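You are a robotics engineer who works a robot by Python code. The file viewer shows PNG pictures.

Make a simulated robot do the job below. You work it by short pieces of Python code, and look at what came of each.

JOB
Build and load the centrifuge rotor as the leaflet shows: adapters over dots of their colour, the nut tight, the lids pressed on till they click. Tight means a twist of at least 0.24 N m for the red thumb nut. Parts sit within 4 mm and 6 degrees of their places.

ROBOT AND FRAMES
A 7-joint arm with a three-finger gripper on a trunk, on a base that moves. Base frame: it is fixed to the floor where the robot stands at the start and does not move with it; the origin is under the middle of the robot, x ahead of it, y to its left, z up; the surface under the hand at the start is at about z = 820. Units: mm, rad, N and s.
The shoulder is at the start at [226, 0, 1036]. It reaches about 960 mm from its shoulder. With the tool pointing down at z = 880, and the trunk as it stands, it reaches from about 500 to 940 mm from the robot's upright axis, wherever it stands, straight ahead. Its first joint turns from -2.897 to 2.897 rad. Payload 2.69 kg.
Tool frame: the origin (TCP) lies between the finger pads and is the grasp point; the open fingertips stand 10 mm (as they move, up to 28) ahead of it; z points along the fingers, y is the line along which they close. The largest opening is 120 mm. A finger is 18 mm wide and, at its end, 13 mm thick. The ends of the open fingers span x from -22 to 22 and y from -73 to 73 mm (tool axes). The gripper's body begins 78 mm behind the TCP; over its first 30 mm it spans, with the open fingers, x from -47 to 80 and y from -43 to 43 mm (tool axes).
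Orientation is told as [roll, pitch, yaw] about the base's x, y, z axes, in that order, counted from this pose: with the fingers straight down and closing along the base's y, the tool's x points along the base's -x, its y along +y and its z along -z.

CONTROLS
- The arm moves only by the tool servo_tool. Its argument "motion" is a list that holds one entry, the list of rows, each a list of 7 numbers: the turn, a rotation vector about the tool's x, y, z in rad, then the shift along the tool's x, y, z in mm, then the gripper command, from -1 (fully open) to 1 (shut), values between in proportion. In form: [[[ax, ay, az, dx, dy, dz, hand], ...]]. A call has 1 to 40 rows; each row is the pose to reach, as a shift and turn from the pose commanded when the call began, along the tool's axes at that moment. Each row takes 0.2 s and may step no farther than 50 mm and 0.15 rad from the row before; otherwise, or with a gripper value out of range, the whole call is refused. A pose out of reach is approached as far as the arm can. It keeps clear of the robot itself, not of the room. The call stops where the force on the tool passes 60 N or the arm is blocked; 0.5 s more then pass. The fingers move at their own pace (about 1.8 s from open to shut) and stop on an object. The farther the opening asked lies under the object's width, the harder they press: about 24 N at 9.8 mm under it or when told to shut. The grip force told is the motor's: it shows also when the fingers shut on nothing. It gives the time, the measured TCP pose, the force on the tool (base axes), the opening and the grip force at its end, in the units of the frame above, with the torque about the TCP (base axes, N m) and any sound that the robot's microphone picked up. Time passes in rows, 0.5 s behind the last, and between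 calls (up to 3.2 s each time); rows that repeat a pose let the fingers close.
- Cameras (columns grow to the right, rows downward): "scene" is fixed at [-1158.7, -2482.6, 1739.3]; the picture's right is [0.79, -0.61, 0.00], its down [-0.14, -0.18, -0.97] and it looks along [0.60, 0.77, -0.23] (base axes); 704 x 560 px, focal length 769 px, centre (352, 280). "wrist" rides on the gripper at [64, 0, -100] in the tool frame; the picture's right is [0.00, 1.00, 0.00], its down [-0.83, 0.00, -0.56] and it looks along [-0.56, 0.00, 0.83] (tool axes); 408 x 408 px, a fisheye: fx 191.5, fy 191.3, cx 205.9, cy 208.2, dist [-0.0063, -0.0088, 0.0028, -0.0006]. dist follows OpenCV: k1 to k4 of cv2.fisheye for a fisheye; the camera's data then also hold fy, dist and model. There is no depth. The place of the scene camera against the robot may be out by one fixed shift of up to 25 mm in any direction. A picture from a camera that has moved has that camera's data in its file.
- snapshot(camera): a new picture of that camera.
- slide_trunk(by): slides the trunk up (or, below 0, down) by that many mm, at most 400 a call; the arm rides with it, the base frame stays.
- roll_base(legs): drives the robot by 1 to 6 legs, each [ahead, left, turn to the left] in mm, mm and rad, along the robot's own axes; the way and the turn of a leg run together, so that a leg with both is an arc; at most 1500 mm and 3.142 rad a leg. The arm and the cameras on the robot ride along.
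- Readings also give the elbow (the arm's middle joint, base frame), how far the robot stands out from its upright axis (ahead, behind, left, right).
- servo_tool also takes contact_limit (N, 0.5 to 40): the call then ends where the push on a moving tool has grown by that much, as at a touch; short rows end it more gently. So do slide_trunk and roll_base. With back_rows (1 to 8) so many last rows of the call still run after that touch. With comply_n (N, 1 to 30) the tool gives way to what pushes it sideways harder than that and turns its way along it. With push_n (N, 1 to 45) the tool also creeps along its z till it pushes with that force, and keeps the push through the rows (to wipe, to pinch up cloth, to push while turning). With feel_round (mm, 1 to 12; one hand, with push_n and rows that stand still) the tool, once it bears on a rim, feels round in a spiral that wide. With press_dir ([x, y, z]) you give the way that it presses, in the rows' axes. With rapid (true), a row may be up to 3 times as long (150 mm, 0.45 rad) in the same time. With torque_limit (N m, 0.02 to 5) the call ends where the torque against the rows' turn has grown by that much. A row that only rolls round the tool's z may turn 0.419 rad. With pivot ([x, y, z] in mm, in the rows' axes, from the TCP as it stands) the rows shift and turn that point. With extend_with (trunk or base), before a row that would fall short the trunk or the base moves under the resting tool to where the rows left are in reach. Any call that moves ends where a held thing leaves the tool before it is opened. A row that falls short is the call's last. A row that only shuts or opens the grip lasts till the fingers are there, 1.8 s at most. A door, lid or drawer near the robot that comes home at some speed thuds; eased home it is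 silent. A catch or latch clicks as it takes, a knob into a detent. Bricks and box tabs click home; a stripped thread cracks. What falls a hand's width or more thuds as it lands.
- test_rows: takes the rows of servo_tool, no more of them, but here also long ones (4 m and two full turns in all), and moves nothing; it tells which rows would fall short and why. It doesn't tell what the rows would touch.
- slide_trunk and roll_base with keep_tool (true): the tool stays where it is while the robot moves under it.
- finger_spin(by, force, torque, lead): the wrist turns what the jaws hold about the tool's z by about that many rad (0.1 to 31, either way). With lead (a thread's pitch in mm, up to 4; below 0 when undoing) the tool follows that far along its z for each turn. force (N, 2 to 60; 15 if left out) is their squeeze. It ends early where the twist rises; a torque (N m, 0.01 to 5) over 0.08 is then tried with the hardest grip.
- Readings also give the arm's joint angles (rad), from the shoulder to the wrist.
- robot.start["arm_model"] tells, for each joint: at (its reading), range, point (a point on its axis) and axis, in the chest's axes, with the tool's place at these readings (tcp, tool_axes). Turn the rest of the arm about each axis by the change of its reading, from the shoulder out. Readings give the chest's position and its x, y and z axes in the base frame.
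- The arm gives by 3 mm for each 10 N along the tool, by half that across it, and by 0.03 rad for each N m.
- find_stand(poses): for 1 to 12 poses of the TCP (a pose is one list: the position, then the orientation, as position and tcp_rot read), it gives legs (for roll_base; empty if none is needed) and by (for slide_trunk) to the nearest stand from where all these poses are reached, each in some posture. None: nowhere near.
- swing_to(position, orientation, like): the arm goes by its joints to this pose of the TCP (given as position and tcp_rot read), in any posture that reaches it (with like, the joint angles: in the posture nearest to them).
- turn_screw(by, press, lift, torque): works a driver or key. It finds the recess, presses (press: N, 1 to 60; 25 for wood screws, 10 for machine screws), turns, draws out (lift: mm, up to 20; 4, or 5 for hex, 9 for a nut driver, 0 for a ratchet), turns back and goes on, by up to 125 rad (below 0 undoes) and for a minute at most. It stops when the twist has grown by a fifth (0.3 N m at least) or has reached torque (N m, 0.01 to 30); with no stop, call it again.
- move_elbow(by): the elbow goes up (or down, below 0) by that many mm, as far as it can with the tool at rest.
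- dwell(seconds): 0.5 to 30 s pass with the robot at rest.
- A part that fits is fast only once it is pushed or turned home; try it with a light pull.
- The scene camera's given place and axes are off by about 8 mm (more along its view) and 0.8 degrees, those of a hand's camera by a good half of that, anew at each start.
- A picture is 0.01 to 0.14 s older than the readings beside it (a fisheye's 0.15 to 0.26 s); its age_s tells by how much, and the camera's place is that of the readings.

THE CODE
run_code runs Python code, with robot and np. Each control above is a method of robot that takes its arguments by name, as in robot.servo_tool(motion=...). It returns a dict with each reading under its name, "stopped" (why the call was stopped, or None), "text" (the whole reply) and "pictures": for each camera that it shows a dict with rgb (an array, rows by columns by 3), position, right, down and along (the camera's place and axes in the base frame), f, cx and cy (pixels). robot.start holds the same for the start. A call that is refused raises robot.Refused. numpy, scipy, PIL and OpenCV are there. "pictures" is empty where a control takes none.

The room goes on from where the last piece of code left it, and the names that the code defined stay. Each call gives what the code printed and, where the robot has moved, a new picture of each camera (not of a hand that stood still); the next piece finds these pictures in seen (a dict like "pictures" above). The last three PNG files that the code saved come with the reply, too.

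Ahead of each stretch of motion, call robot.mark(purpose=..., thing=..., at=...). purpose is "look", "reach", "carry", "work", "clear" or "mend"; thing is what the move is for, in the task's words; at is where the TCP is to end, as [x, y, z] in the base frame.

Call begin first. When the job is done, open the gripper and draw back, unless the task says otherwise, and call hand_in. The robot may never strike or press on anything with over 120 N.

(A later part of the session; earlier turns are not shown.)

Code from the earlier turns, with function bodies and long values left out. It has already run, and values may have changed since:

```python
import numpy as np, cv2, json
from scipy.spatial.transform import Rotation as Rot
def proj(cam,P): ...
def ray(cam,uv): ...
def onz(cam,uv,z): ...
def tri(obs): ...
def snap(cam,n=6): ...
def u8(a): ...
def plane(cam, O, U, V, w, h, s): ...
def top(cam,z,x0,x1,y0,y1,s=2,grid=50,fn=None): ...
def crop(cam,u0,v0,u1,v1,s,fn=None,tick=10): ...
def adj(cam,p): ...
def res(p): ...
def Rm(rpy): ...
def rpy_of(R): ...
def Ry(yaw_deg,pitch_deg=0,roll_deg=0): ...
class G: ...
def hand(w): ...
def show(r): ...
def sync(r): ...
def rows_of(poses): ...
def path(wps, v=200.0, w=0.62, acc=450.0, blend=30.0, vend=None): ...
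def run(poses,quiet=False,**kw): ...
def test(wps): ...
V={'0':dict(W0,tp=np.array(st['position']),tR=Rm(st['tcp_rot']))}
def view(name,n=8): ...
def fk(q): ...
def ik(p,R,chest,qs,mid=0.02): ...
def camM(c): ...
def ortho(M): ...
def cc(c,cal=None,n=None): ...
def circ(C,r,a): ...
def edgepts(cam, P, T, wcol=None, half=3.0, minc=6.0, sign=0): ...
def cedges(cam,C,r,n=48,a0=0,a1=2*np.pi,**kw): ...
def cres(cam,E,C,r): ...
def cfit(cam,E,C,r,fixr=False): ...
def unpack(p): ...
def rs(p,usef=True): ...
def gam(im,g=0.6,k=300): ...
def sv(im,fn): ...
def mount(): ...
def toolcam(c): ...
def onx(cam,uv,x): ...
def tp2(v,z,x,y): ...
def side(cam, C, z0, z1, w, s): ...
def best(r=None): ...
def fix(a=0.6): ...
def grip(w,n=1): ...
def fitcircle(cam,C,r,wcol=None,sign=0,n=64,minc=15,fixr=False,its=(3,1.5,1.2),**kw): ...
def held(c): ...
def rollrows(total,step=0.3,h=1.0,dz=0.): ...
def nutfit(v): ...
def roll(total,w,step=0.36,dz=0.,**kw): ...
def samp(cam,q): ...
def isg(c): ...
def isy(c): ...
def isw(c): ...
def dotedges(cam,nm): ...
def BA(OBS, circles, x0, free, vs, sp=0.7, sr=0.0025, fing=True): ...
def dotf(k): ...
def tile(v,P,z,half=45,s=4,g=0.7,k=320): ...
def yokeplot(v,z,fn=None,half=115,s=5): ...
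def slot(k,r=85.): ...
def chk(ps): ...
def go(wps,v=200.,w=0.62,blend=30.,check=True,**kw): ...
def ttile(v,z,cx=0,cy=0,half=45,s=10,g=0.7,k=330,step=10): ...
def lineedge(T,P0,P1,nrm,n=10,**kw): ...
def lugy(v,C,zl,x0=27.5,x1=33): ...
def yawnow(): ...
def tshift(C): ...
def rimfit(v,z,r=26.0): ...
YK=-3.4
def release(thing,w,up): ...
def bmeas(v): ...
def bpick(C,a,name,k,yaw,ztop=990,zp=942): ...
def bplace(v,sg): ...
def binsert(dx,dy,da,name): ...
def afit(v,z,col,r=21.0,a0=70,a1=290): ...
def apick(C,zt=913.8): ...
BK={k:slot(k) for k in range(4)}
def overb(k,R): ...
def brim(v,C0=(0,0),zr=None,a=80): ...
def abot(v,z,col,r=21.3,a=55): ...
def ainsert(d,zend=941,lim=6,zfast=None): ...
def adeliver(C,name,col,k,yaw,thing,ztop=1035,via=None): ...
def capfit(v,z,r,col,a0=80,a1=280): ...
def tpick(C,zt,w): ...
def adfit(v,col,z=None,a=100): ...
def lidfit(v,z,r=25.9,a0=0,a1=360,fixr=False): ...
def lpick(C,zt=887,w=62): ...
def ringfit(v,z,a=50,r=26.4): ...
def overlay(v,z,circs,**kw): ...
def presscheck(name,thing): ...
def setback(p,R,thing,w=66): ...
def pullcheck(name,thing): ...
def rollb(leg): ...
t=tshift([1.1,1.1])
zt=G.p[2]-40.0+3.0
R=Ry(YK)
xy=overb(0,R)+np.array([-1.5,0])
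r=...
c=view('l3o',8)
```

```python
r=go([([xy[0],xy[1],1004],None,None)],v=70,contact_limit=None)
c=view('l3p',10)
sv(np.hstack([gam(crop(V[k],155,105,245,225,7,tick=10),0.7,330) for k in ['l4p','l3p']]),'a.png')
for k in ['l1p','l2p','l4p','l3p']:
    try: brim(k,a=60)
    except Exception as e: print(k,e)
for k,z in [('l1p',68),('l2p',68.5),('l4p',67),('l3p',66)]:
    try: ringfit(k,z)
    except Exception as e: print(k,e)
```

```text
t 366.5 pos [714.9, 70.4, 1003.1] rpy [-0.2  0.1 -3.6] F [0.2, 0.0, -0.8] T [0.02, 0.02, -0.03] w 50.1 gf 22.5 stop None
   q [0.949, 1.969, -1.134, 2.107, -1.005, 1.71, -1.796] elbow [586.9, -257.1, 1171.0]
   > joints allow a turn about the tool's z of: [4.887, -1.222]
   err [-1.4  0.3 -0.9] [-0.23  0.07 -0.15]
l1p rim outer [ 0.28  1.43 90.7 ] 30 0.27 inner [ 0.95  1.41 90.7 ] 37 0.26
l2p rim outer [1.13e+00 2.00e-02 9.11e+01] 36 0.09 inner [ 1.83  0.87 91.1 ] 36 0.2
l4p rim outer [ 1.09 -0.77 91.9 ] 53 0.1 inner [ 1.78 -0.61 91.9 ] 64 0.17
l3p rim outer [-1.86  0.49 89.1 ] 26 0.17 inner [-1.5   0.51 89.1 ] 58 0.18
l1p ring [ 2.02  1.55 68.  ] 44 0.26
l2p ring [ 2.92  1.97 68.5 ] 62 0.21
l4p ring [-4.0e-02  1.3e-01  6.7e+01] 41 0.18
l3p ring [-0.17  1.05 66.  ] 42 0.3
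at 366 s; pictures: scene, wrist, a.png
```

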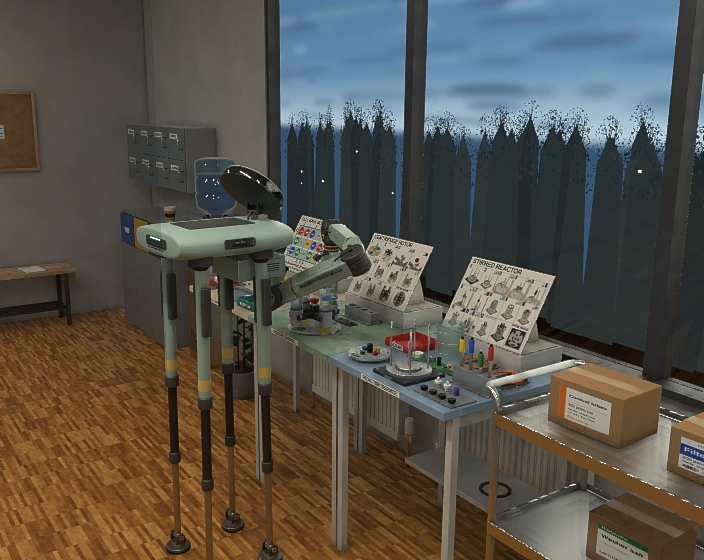

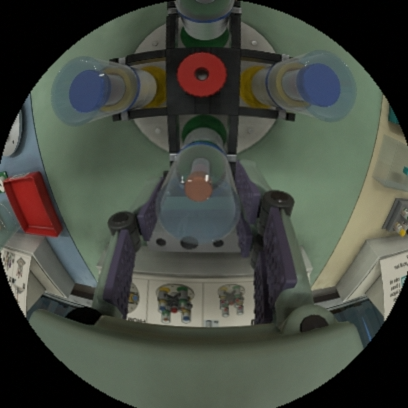

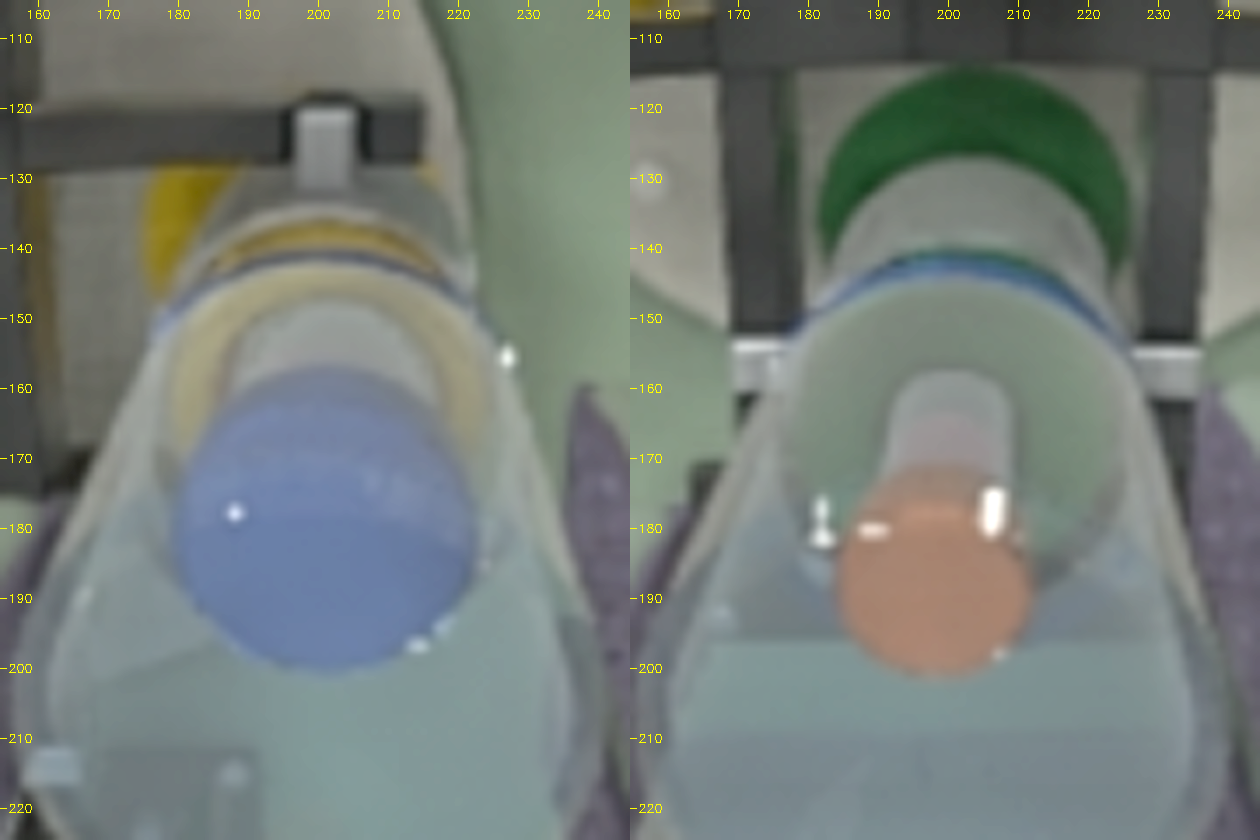

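```python
import numpy as np
def ov(v,circs,u0=165,v0=115,u1=240,v1=175,s=12):
    im=gam(crop(V[v],u0,v0,u1,v1,s,tick=10),0.7,330).copy(); T=held(V[v])
    for C,r,col in circs:
        a=np.radians(np.arange(-100,101,5)); P=np.c_[C[0]+r*np.cos(a),C[1]+r*np.sin(a),np.full(len(a),C[2])]
        for p in P:
            uv=np.ravel(proj(T,p)); cv2.circle(im,(int((uv[0]-u0+.5)*s),int((uv[1]-v0+.5)*s)),2,col,-1)
    return im
a=ov('l3p',[([-1.7,0.5,89.1],25.8,(255,0,0)),([-1.7,0.5,89.1],23,(255,0,0)),([-0.17,1.05,66],26.4,(255,255,0))])
b=gam(crop(V['l3p'],165,115,240,175,12,tick=10),0.7,330)
c2=ov('l1p',[([0.6,1.4,90.7],25.8,(255,0,0)),([0.6,1.4,90.7],23,(255,0,0)),([2.02,1.55,68],26.4,(255,255,0))])
d2=gam(crop(V['l1p'],165,115,240,175,12,tick=10),0.7,330)
sv(np.vstack([np.hstack([a,b]),np.hstack([c2,d2])]),'a.png')
for k,z in [('l3g',66),('l3o',66),('l3p',66),('l4g',67),('l4p',67),('l1g',68),('l1p',68)]:
    try: ringfit(k,z)
    except Exception as e: print(k,e)
```

```text
l3g ring [-1.35e+00 -2.00e-02  6.60e+01] 61 0.18
l3o ring [-1.26 -0.23 66.  ] 48 0.15
l3p ring [-0.17  1.05 66.  ] 42 0.3
l4g ring [ 0.11  0.37 67.  ] 63 0.15
l4p ring [-4.0e-02  1.3e-01  6.7e+01] 41 0.18
l1g ring [ 0.98  0.12 68.  ] 60 0.2
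l1p ring [ 2.02  1.55 68.  ] 44 0.26
at 366 s; pictures: a.png
```

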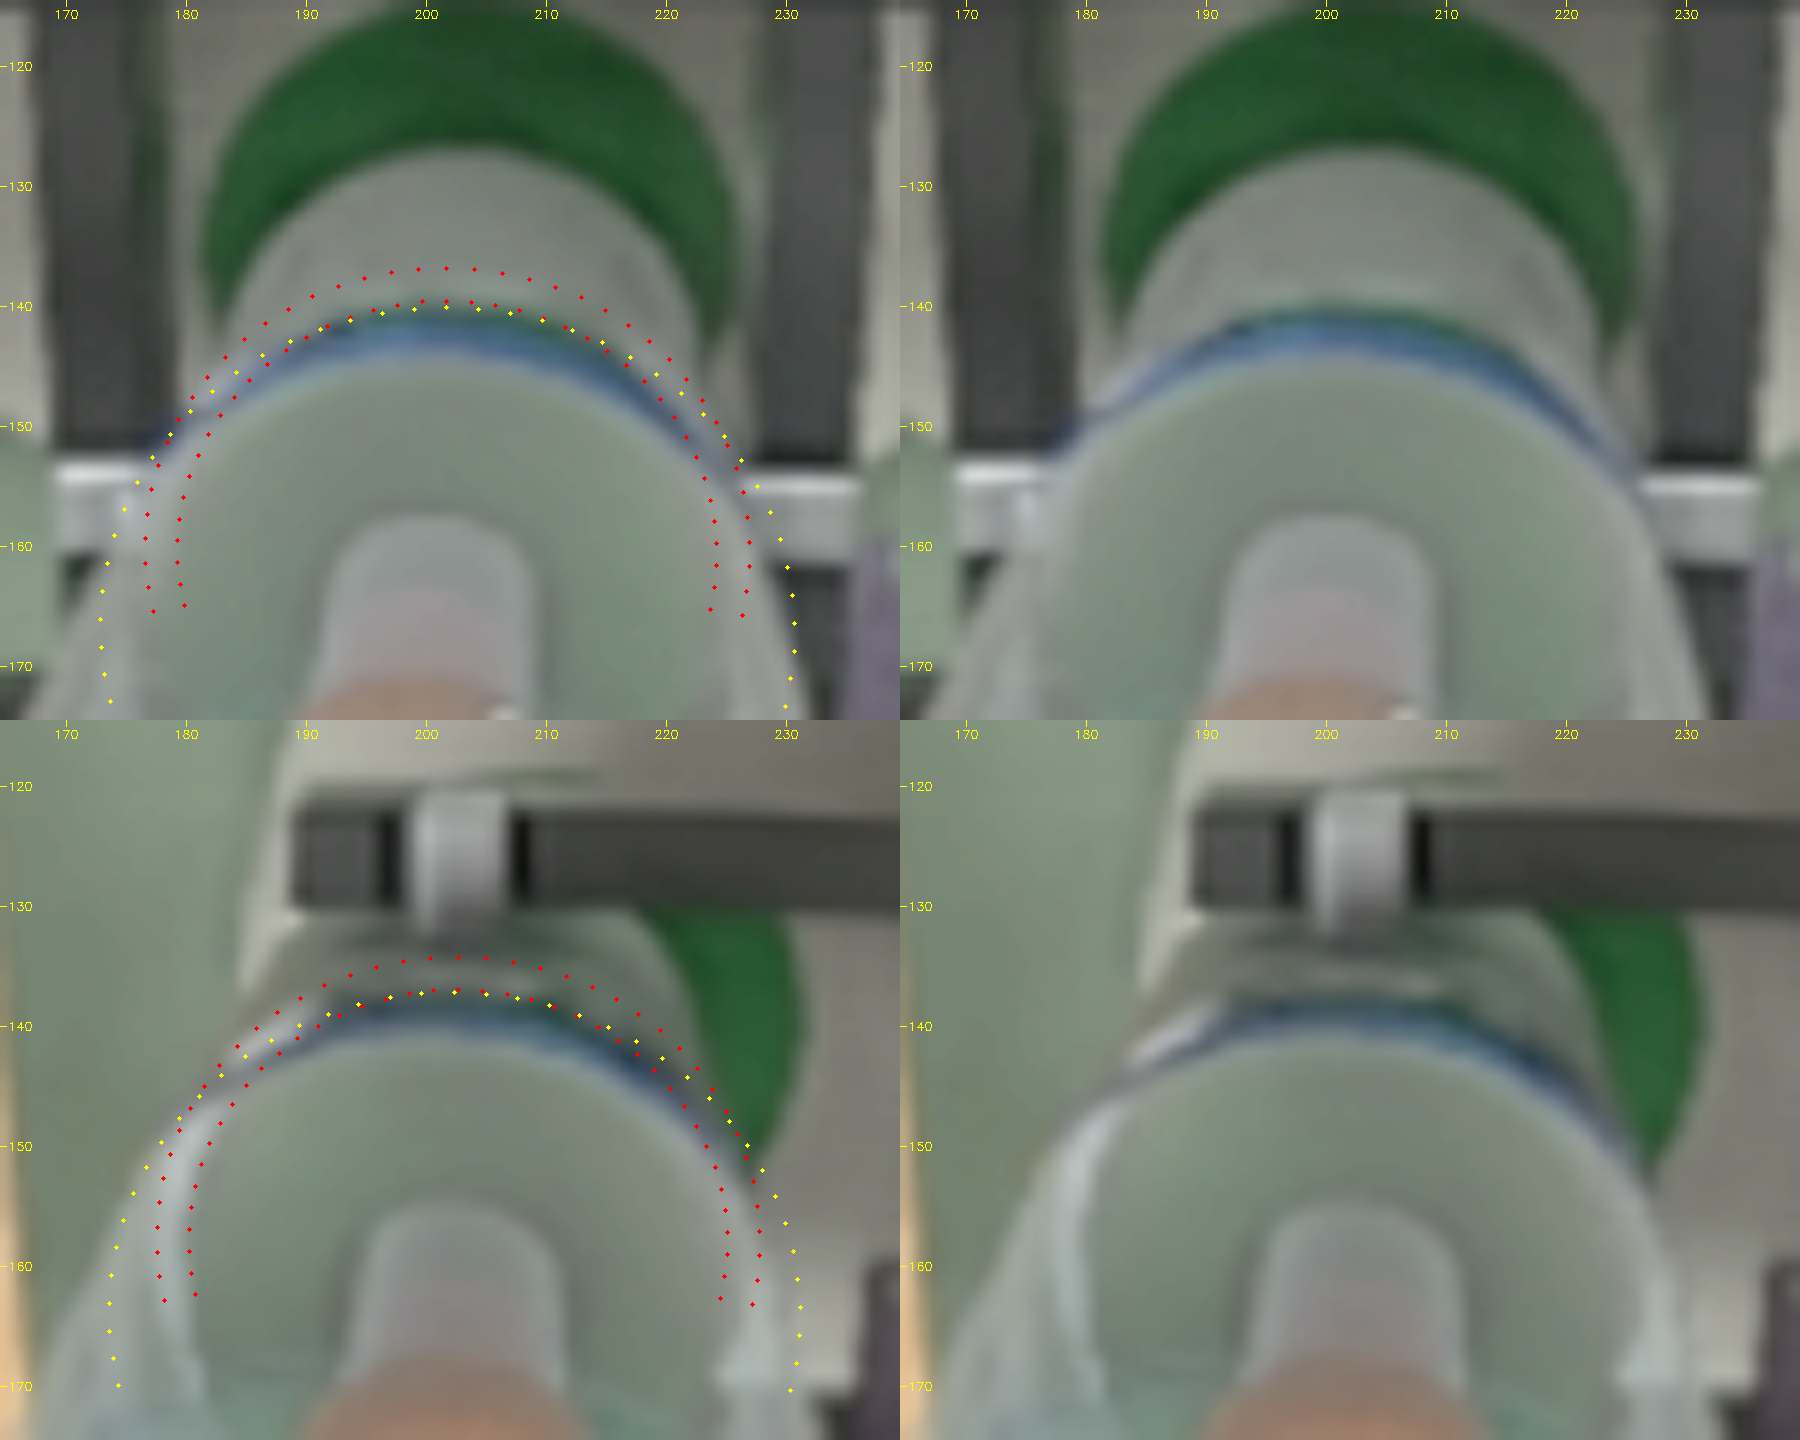

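```python
t=tshift([-0.3,0.5])
robot.mark(purpose='work',thing='lid 4',at=[t[0],t[1],979])
r=ainsert([-0.3,0.5],zend=971,lim=10)
print(r['text'][-600:])
c=view('l3t',8)
sv(np.hstack([gam(crop(V[k],155,105,245,225,7,tick=10),0.7,330) for k in ['l1t','l3t']]),'a.png')
```

```text
t 368.5 pos [716.5, 71.5, 979.3] rpy [-0.3  0.  -3.6] F [1.1, -0.3, 1.6] T [-0.05, -0.06, 0.02] w 50.1 gf 23.4 stop stopped in row 7: the force on the tool changed by as much as was asked; the commanded pose now lies on the row's line, as far along as the tool got
   q [0.951, 1.955, -1.182, 2.143, -1.042, 1.667, -1.789] elbow [588.9, -264.8, 1162.3]
   > joints allow a turn about the tool's z of: [4.887, -1.396]
   > heard: snap
   > stopped in row 7: the force on the tool changed by as much as was asked; the commanded pose now lies on the row's line, as far along as the tool got
   err [0. 0. 0.] [0. 0. 0.]
5, -0.06, 0.02]
width: 50.1
grip_force: 23.4
joint angles: [0.951, 1.955, -1.182, 2.143, -1.042, 1.667, -1.789]
elbow: [588.9, -264.8, 1162.3]
joints allow a turn about the tool's z of: [4.887, -1.396]
trunk travel left (down, up): [-594.0, 19.0]
robot x, y, heading: [144.3, -9.6, 0.001]
stands out: [618.0, 306.0, 306.0, 314.0]
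chest position: [271.6, -13.1, 1017.2]
chest axes: [[1.0, -0.0035, 0.0], [0.0035, 1.0, 0.0], [0.0, 0.0, 1.0]]
heard: snap
stopped in row 7: the force on the tool changed by as much as was asked; the commanded pose now lies on the row's line, as far along as the tool got
at 368 s; pictures: scene, wrist, a.png
```

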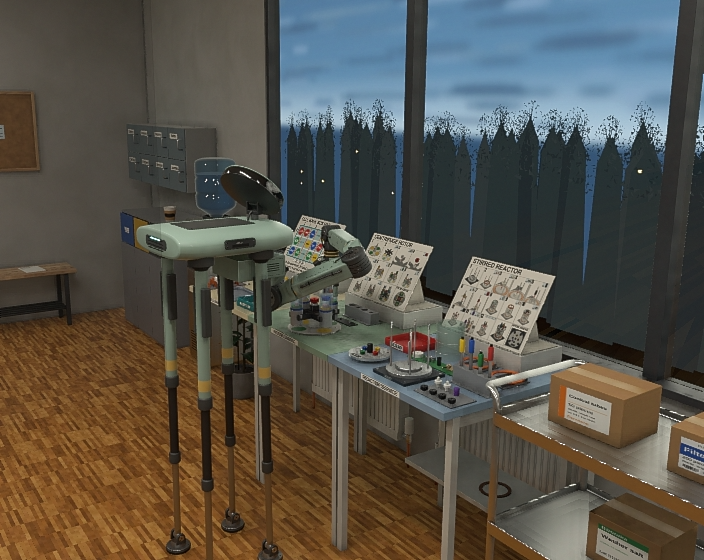

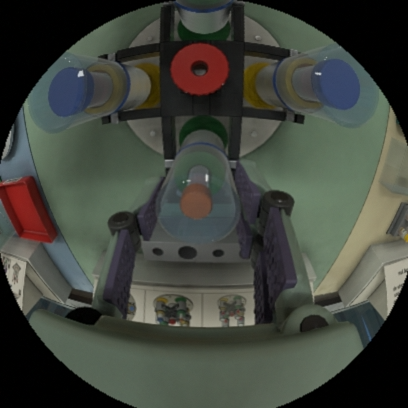

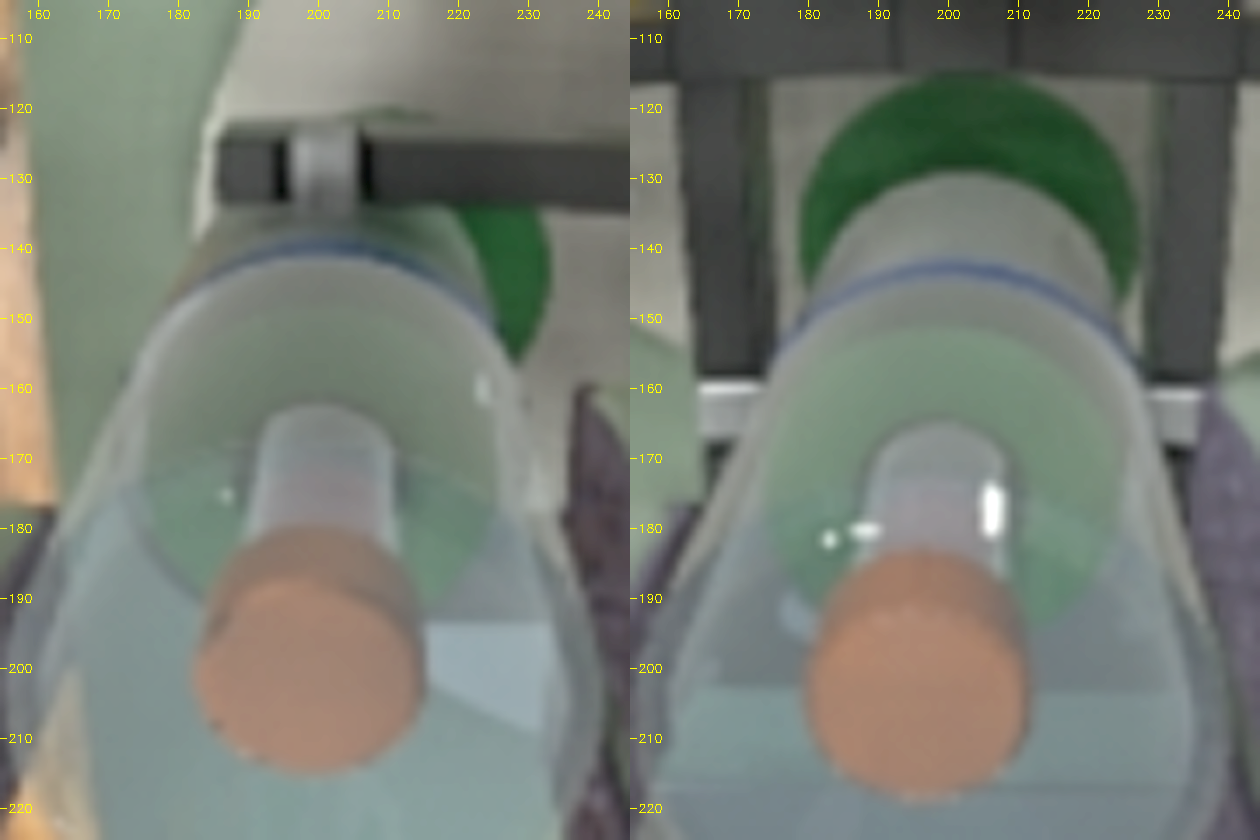

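```python
p,R,r2=pullcheck('l3','lid 4')
```

```text
t 369.3 pos [715.9, 71.1, 982.2] rpy [-0.1 -0.2 -3.6] F [1.6, 0.9, -2.9] T [0.02, -0.11, 0.06] w 50.1 gf 22.8 stop None
   q [0.955, 1.955, -1.176, 2.143, -1.038, 1.67, -1.792] elbow [586.4, -263.1, 1165.1]
   > mean force: [1.48, -0.02, -2.98]
   > joints allow a turn about the tool's z of: [4.887, -1.222]
   err [-0.6 -0.4 -0.6] [ 0.22 -0.19 -0.06]
at 369 s; pictures: scene, wrist, a.png
```

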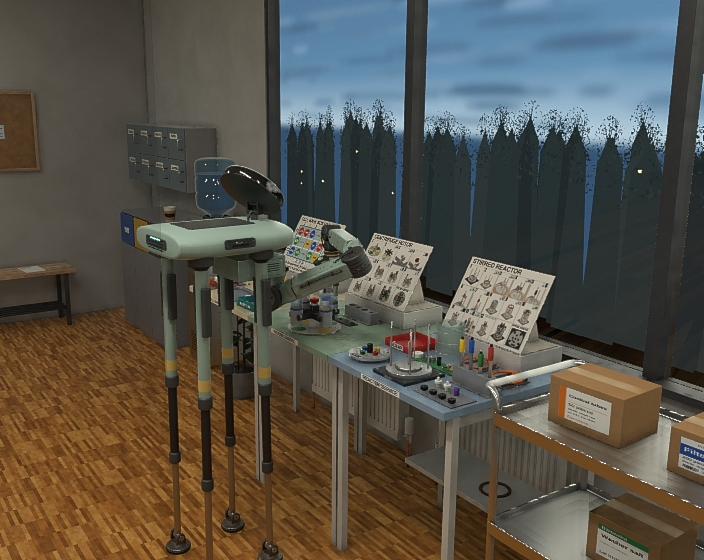

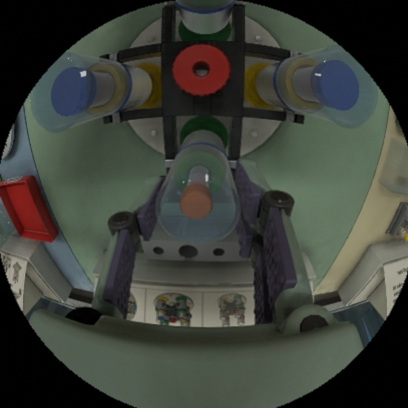

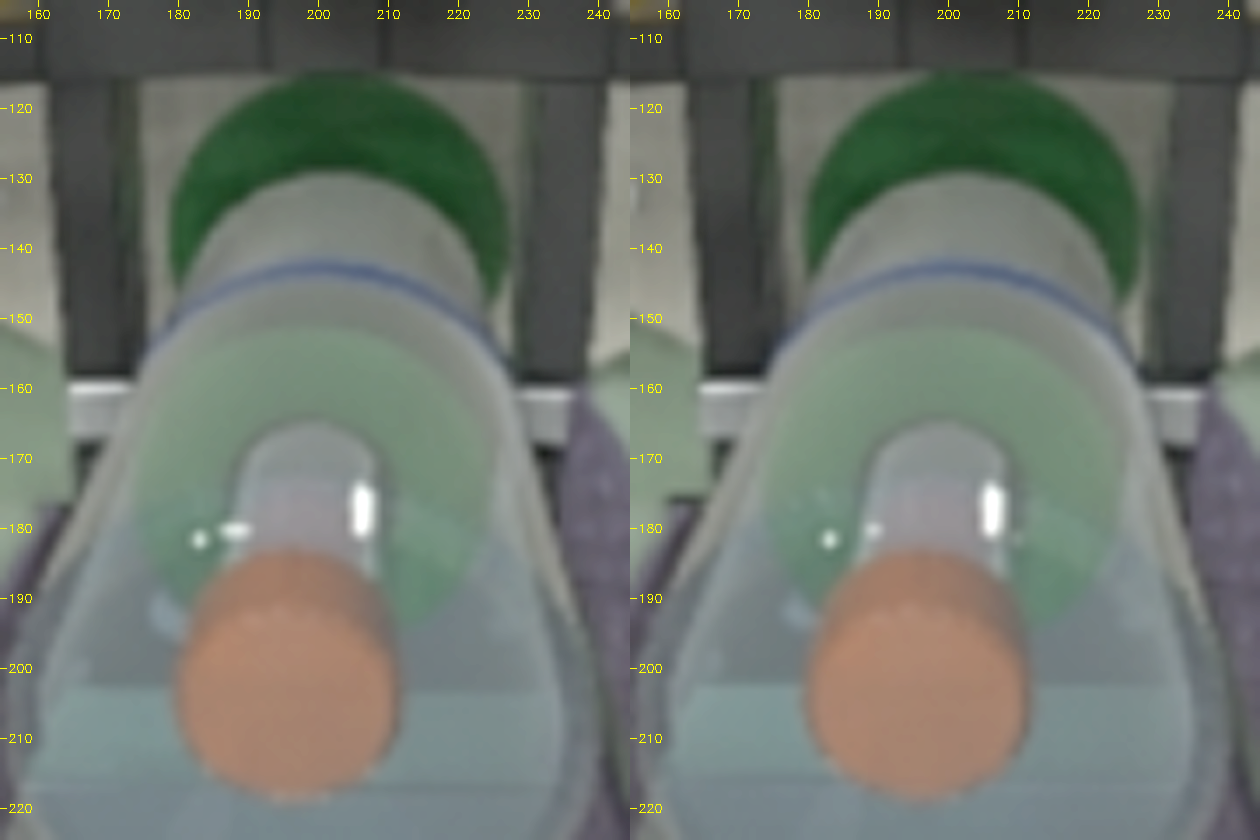

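```python
r=run([(p+[0,0,0.2],R,1.0),(p+[0,0,-0.5],R,1.0)],quiet=True); print('F',r['force'])
end=[650,70,1130]
robot.mark(purpose='clear',thing='lid 4',at=end)
r=run([(G.p,G.R,hand(66))],quiet=True); print(r['width'],r['force']); fix(0.7)
c=view('l3r',4)
r=go([([G.p[0],G.p[1],1050],None,None),(end,Ry(YK),120)],v=160,blend=20)
c=view('fin',10)
sv(gam(crop(c,120,60,290,230,6,tick=10),0.7,330),'a.png')
s=snap('scene',10)
sv(gam(crop(s,270,270,400,360,10,tick=10),0.7,330),'b.png')
```

```text
F [3.1, 2.0, 2.5]
65.5 [1.0, -0.1, 0.0]
t 373.1 pos [649.8, 69.5, 1130.7] rpy [ 0.2  0.1 -3.3] F [0.1, -0.3, 0.7] T [0.06, 0.0, 0.05] w 119.9 gf 0.1 stop None
   q [1.004, 2.114, -0.826, 1.981, -0.728, 1.901, -1.742] elbow [554.5, -249.9, 1220.9]
   > joints allow a turn about the tool's z of: [4.712, -1.396]
   err [-0.2 -0.5  0.7] [0.17 0.05 0.08]
at 373 s; pictures: scene, wrist, a.png, b.png
```

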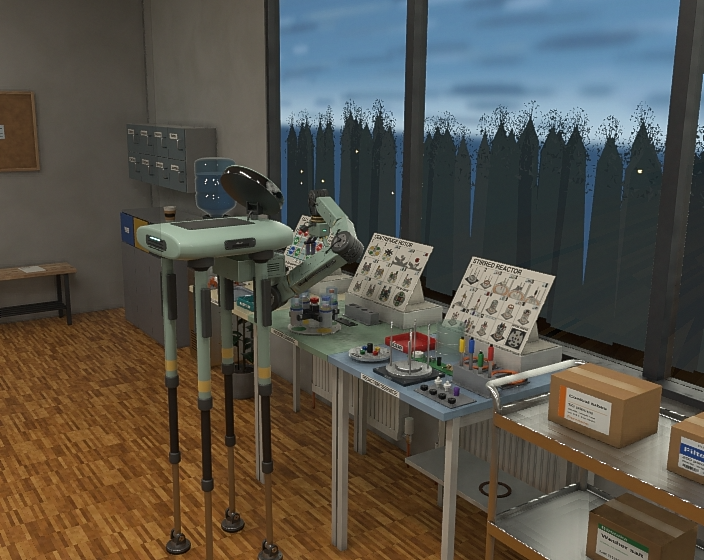

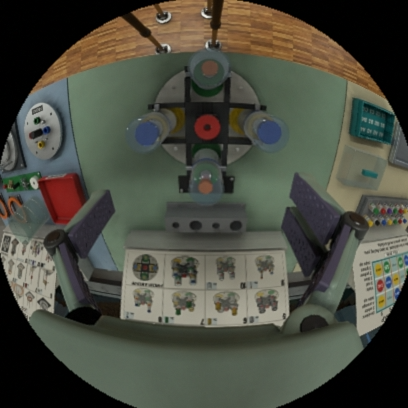

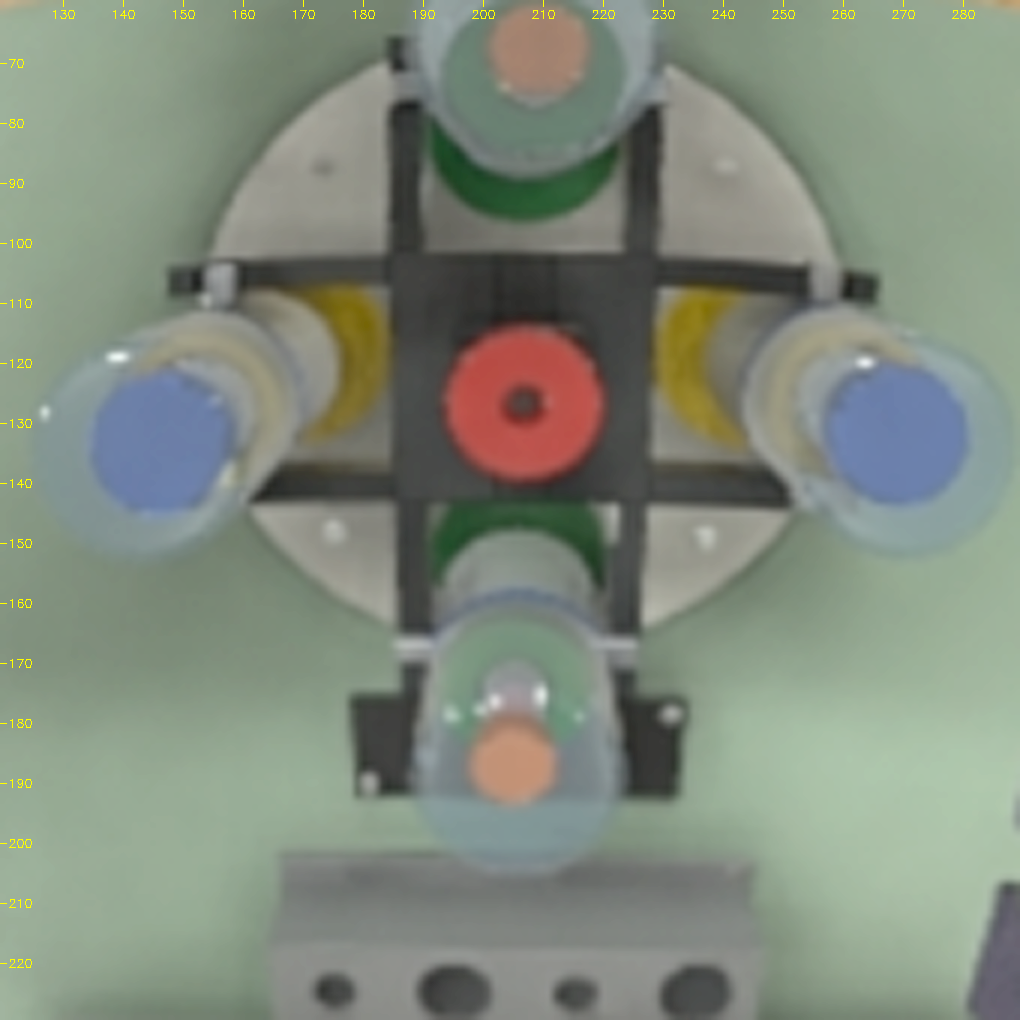

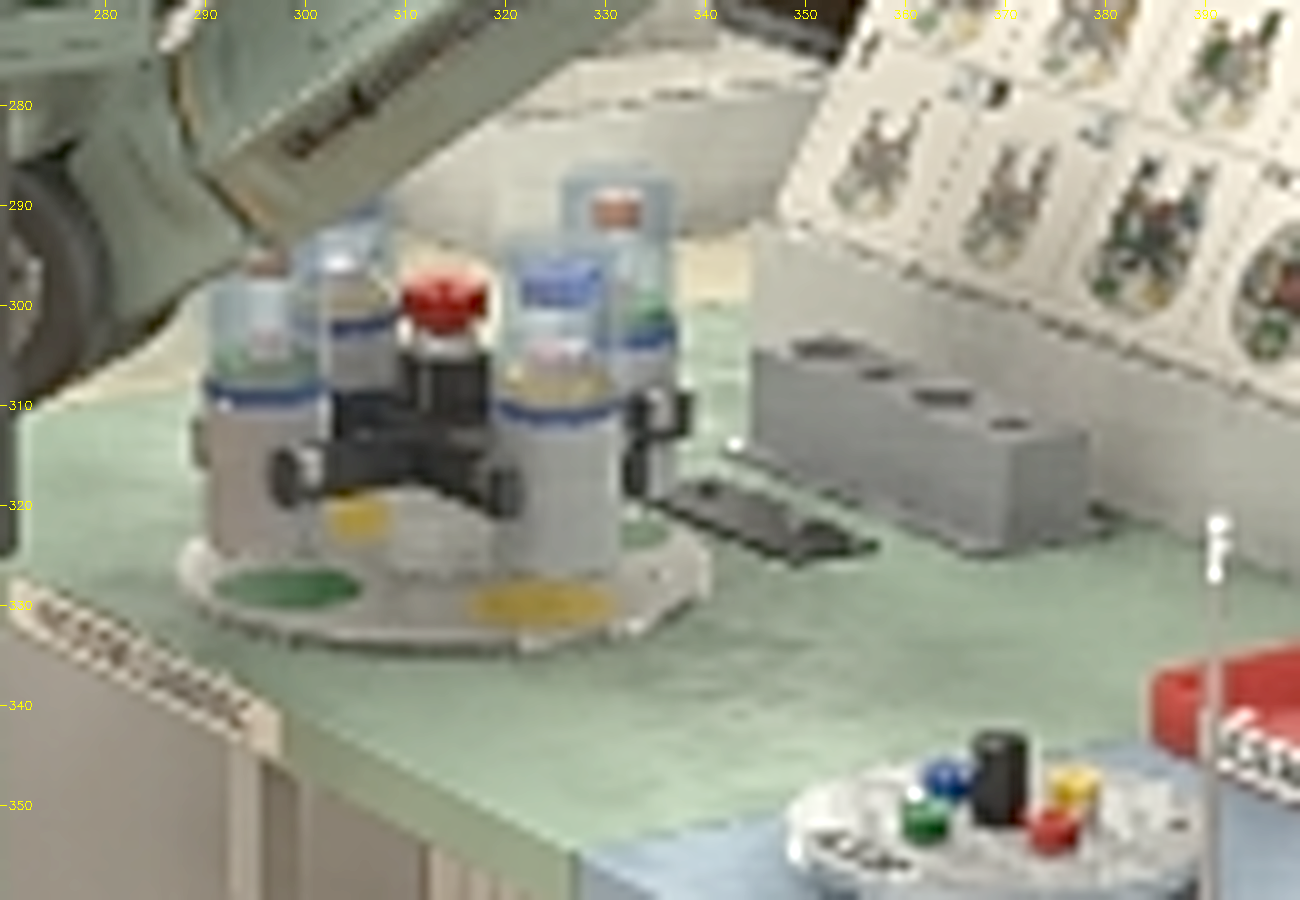

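```python
c=cc(V['fin']); u0,v0,u1,v1,s=115,35,300,215,7
im=gam(crop(V['fin'],u0,v0,u1,v1,s,tick=10),0.7,330).copy()
a=np.radians(np.arange(0,360,12))
for k,b in BK.items():
    for z,r_,col in [(981,25.9,(255,0,0)),(915,26.4,(255,255,0))]:
        for t_ in a:
            uv=np.ravel(proj(c,np.array([b[0]+r_*np.cos(t_),b[1]+r_*np.sin(t_),z]))); cv2.circle(im,(int((uv[0]-u0+.5)*s),int((uv[1]-v0+.5)*s)),2,col,-1)
sv(im,'a.png')
```

```text
at 373 s; pictures: a.png
```

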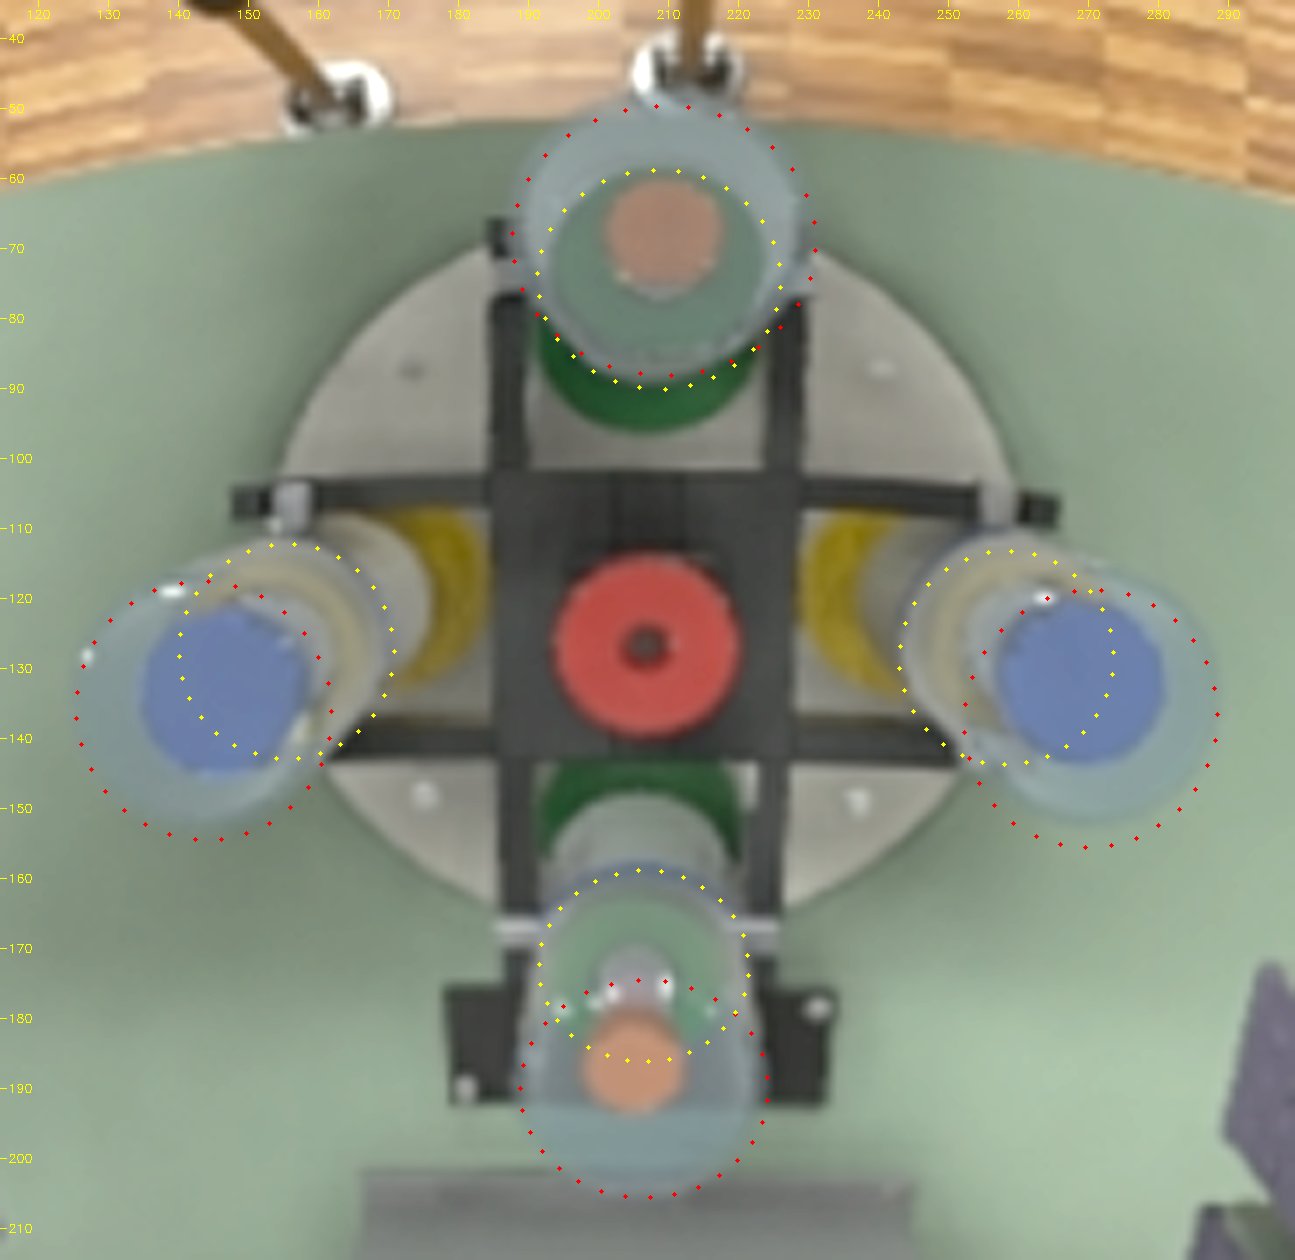

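```python
for v in ['fin','l3o','l3p','l3t','l3r']:
    c=cc(V[v])
    for k,wc in [(1,[-1,-0.5,1.5]),(3,[-1,-0.5,1.5]),(0,[1.5,-0.5,-1]),(2,[1.5,-0.5,-1])]:
        try:
            r0=17 if k in(1,3) else 10.5
            C,r_,E,e=fitcircle(c,[*BK[k],973],r0,wc,-1,its=(5,2.5,1.5),minc=5)
            print(v,k,'cap',(C[:2]-BK[k]).round(1),round(r_,1),len(E),round(e,2))
        except Exception as ex: print(v,k,'fail',ex)
sv(np.vstack([np.hstack([gam(crop(V[v],20,40,180,140,5,tick=10),0.7,330),gam(crop(V[v],225,40,385,140,5,tick=10),0.7,330)]) for v in ['l3r','l3o']]),'a.png')
```

```text
fin 1 cap [-5.9  0.2] 16.8 57 0.15
fin 3 cap [-1.8  1.9] 17.0 50 0.22
fin 0 cap [-3.  -2.1] 11.2 42 0.29
fin 2 cap [-2.5  0.3] 10.4 61 0.12
l3o 1 cap [-2.6 -1.1] 16.5 40 0.31
l3o 3 cap [1.9 4.2] 16.4 52 0.13
l3o 0 cap [-2.2 -1.6] 10.9 32 0.5
l3o 2 cap [6.6 0.4] 9.9 17 0.03
l3p 1 cap [-3.2 -0.6] 16.2 47 0.16
l3p 3 cap [1.6 4.3] 16.3 53 0.14
l3p 0 cap [-0.9 -1.3] 10.4 51 0.12
numpy/_core/fromnumeric.py:3860: RuntimeWarning: Mean of empty slice.
  return _methods._mean(a, axis=axis, dtype=dtype,
numpy/_core/_methods.py:144: RuntimeWarning: invalid value encountered in scalar divide
  ret = ret.dtype.type(ret / rcount)
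l3p 2 cap [0. 0.] 10.5 0 nan
l3t 1 cap [-4.  -0.1] 16.2 52 0.12
l3t 3 cap [0.6 4.6] 16.0 47 0.22
l3t 0 cap [-1.  -0.5] 10.4 45 0.22
l3t 2 cap [0. 0.] 10.5 0 nan
l3r 1 cap [-3.3 -1.8] 16.3 50 0.18
l3r 3 cap [1.2 2.3] 16.2 46 0.18
l3r 0 cap [-0.2 -2.9] 10.5 43 0.28
l3r 2 cap [0. 0.] 10.5 0 nan
at 373 s; pictures: a.png
```

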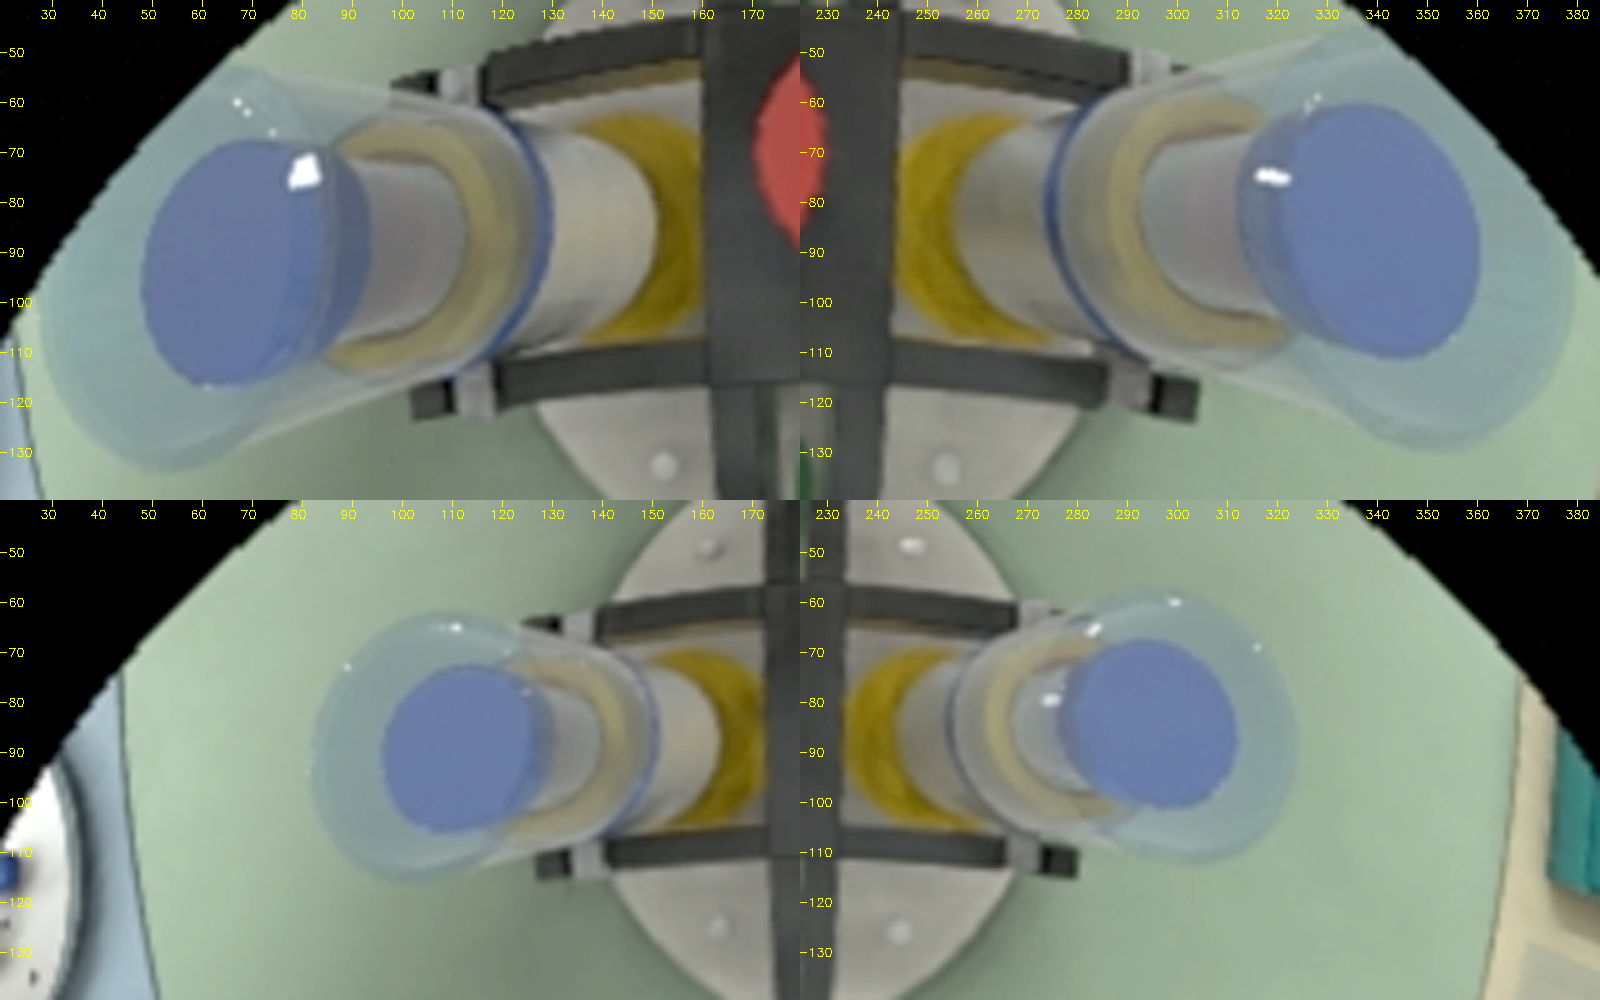

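```python
ims=[]
for v in ['l3r','l3o','fin']:
    c=cc(V[v]); ims.append(gam(top(c,895,570,700,-60,210,s=5,grid=0),0.7,330))
sv(np.vstack(ims),'a.png')
sv(gam(crop(V['l3r'],80,20,330,140,7,tick=10),0.7,330),'b.png')
```

```text
at 373 s; pictures: a.png, b.png
```

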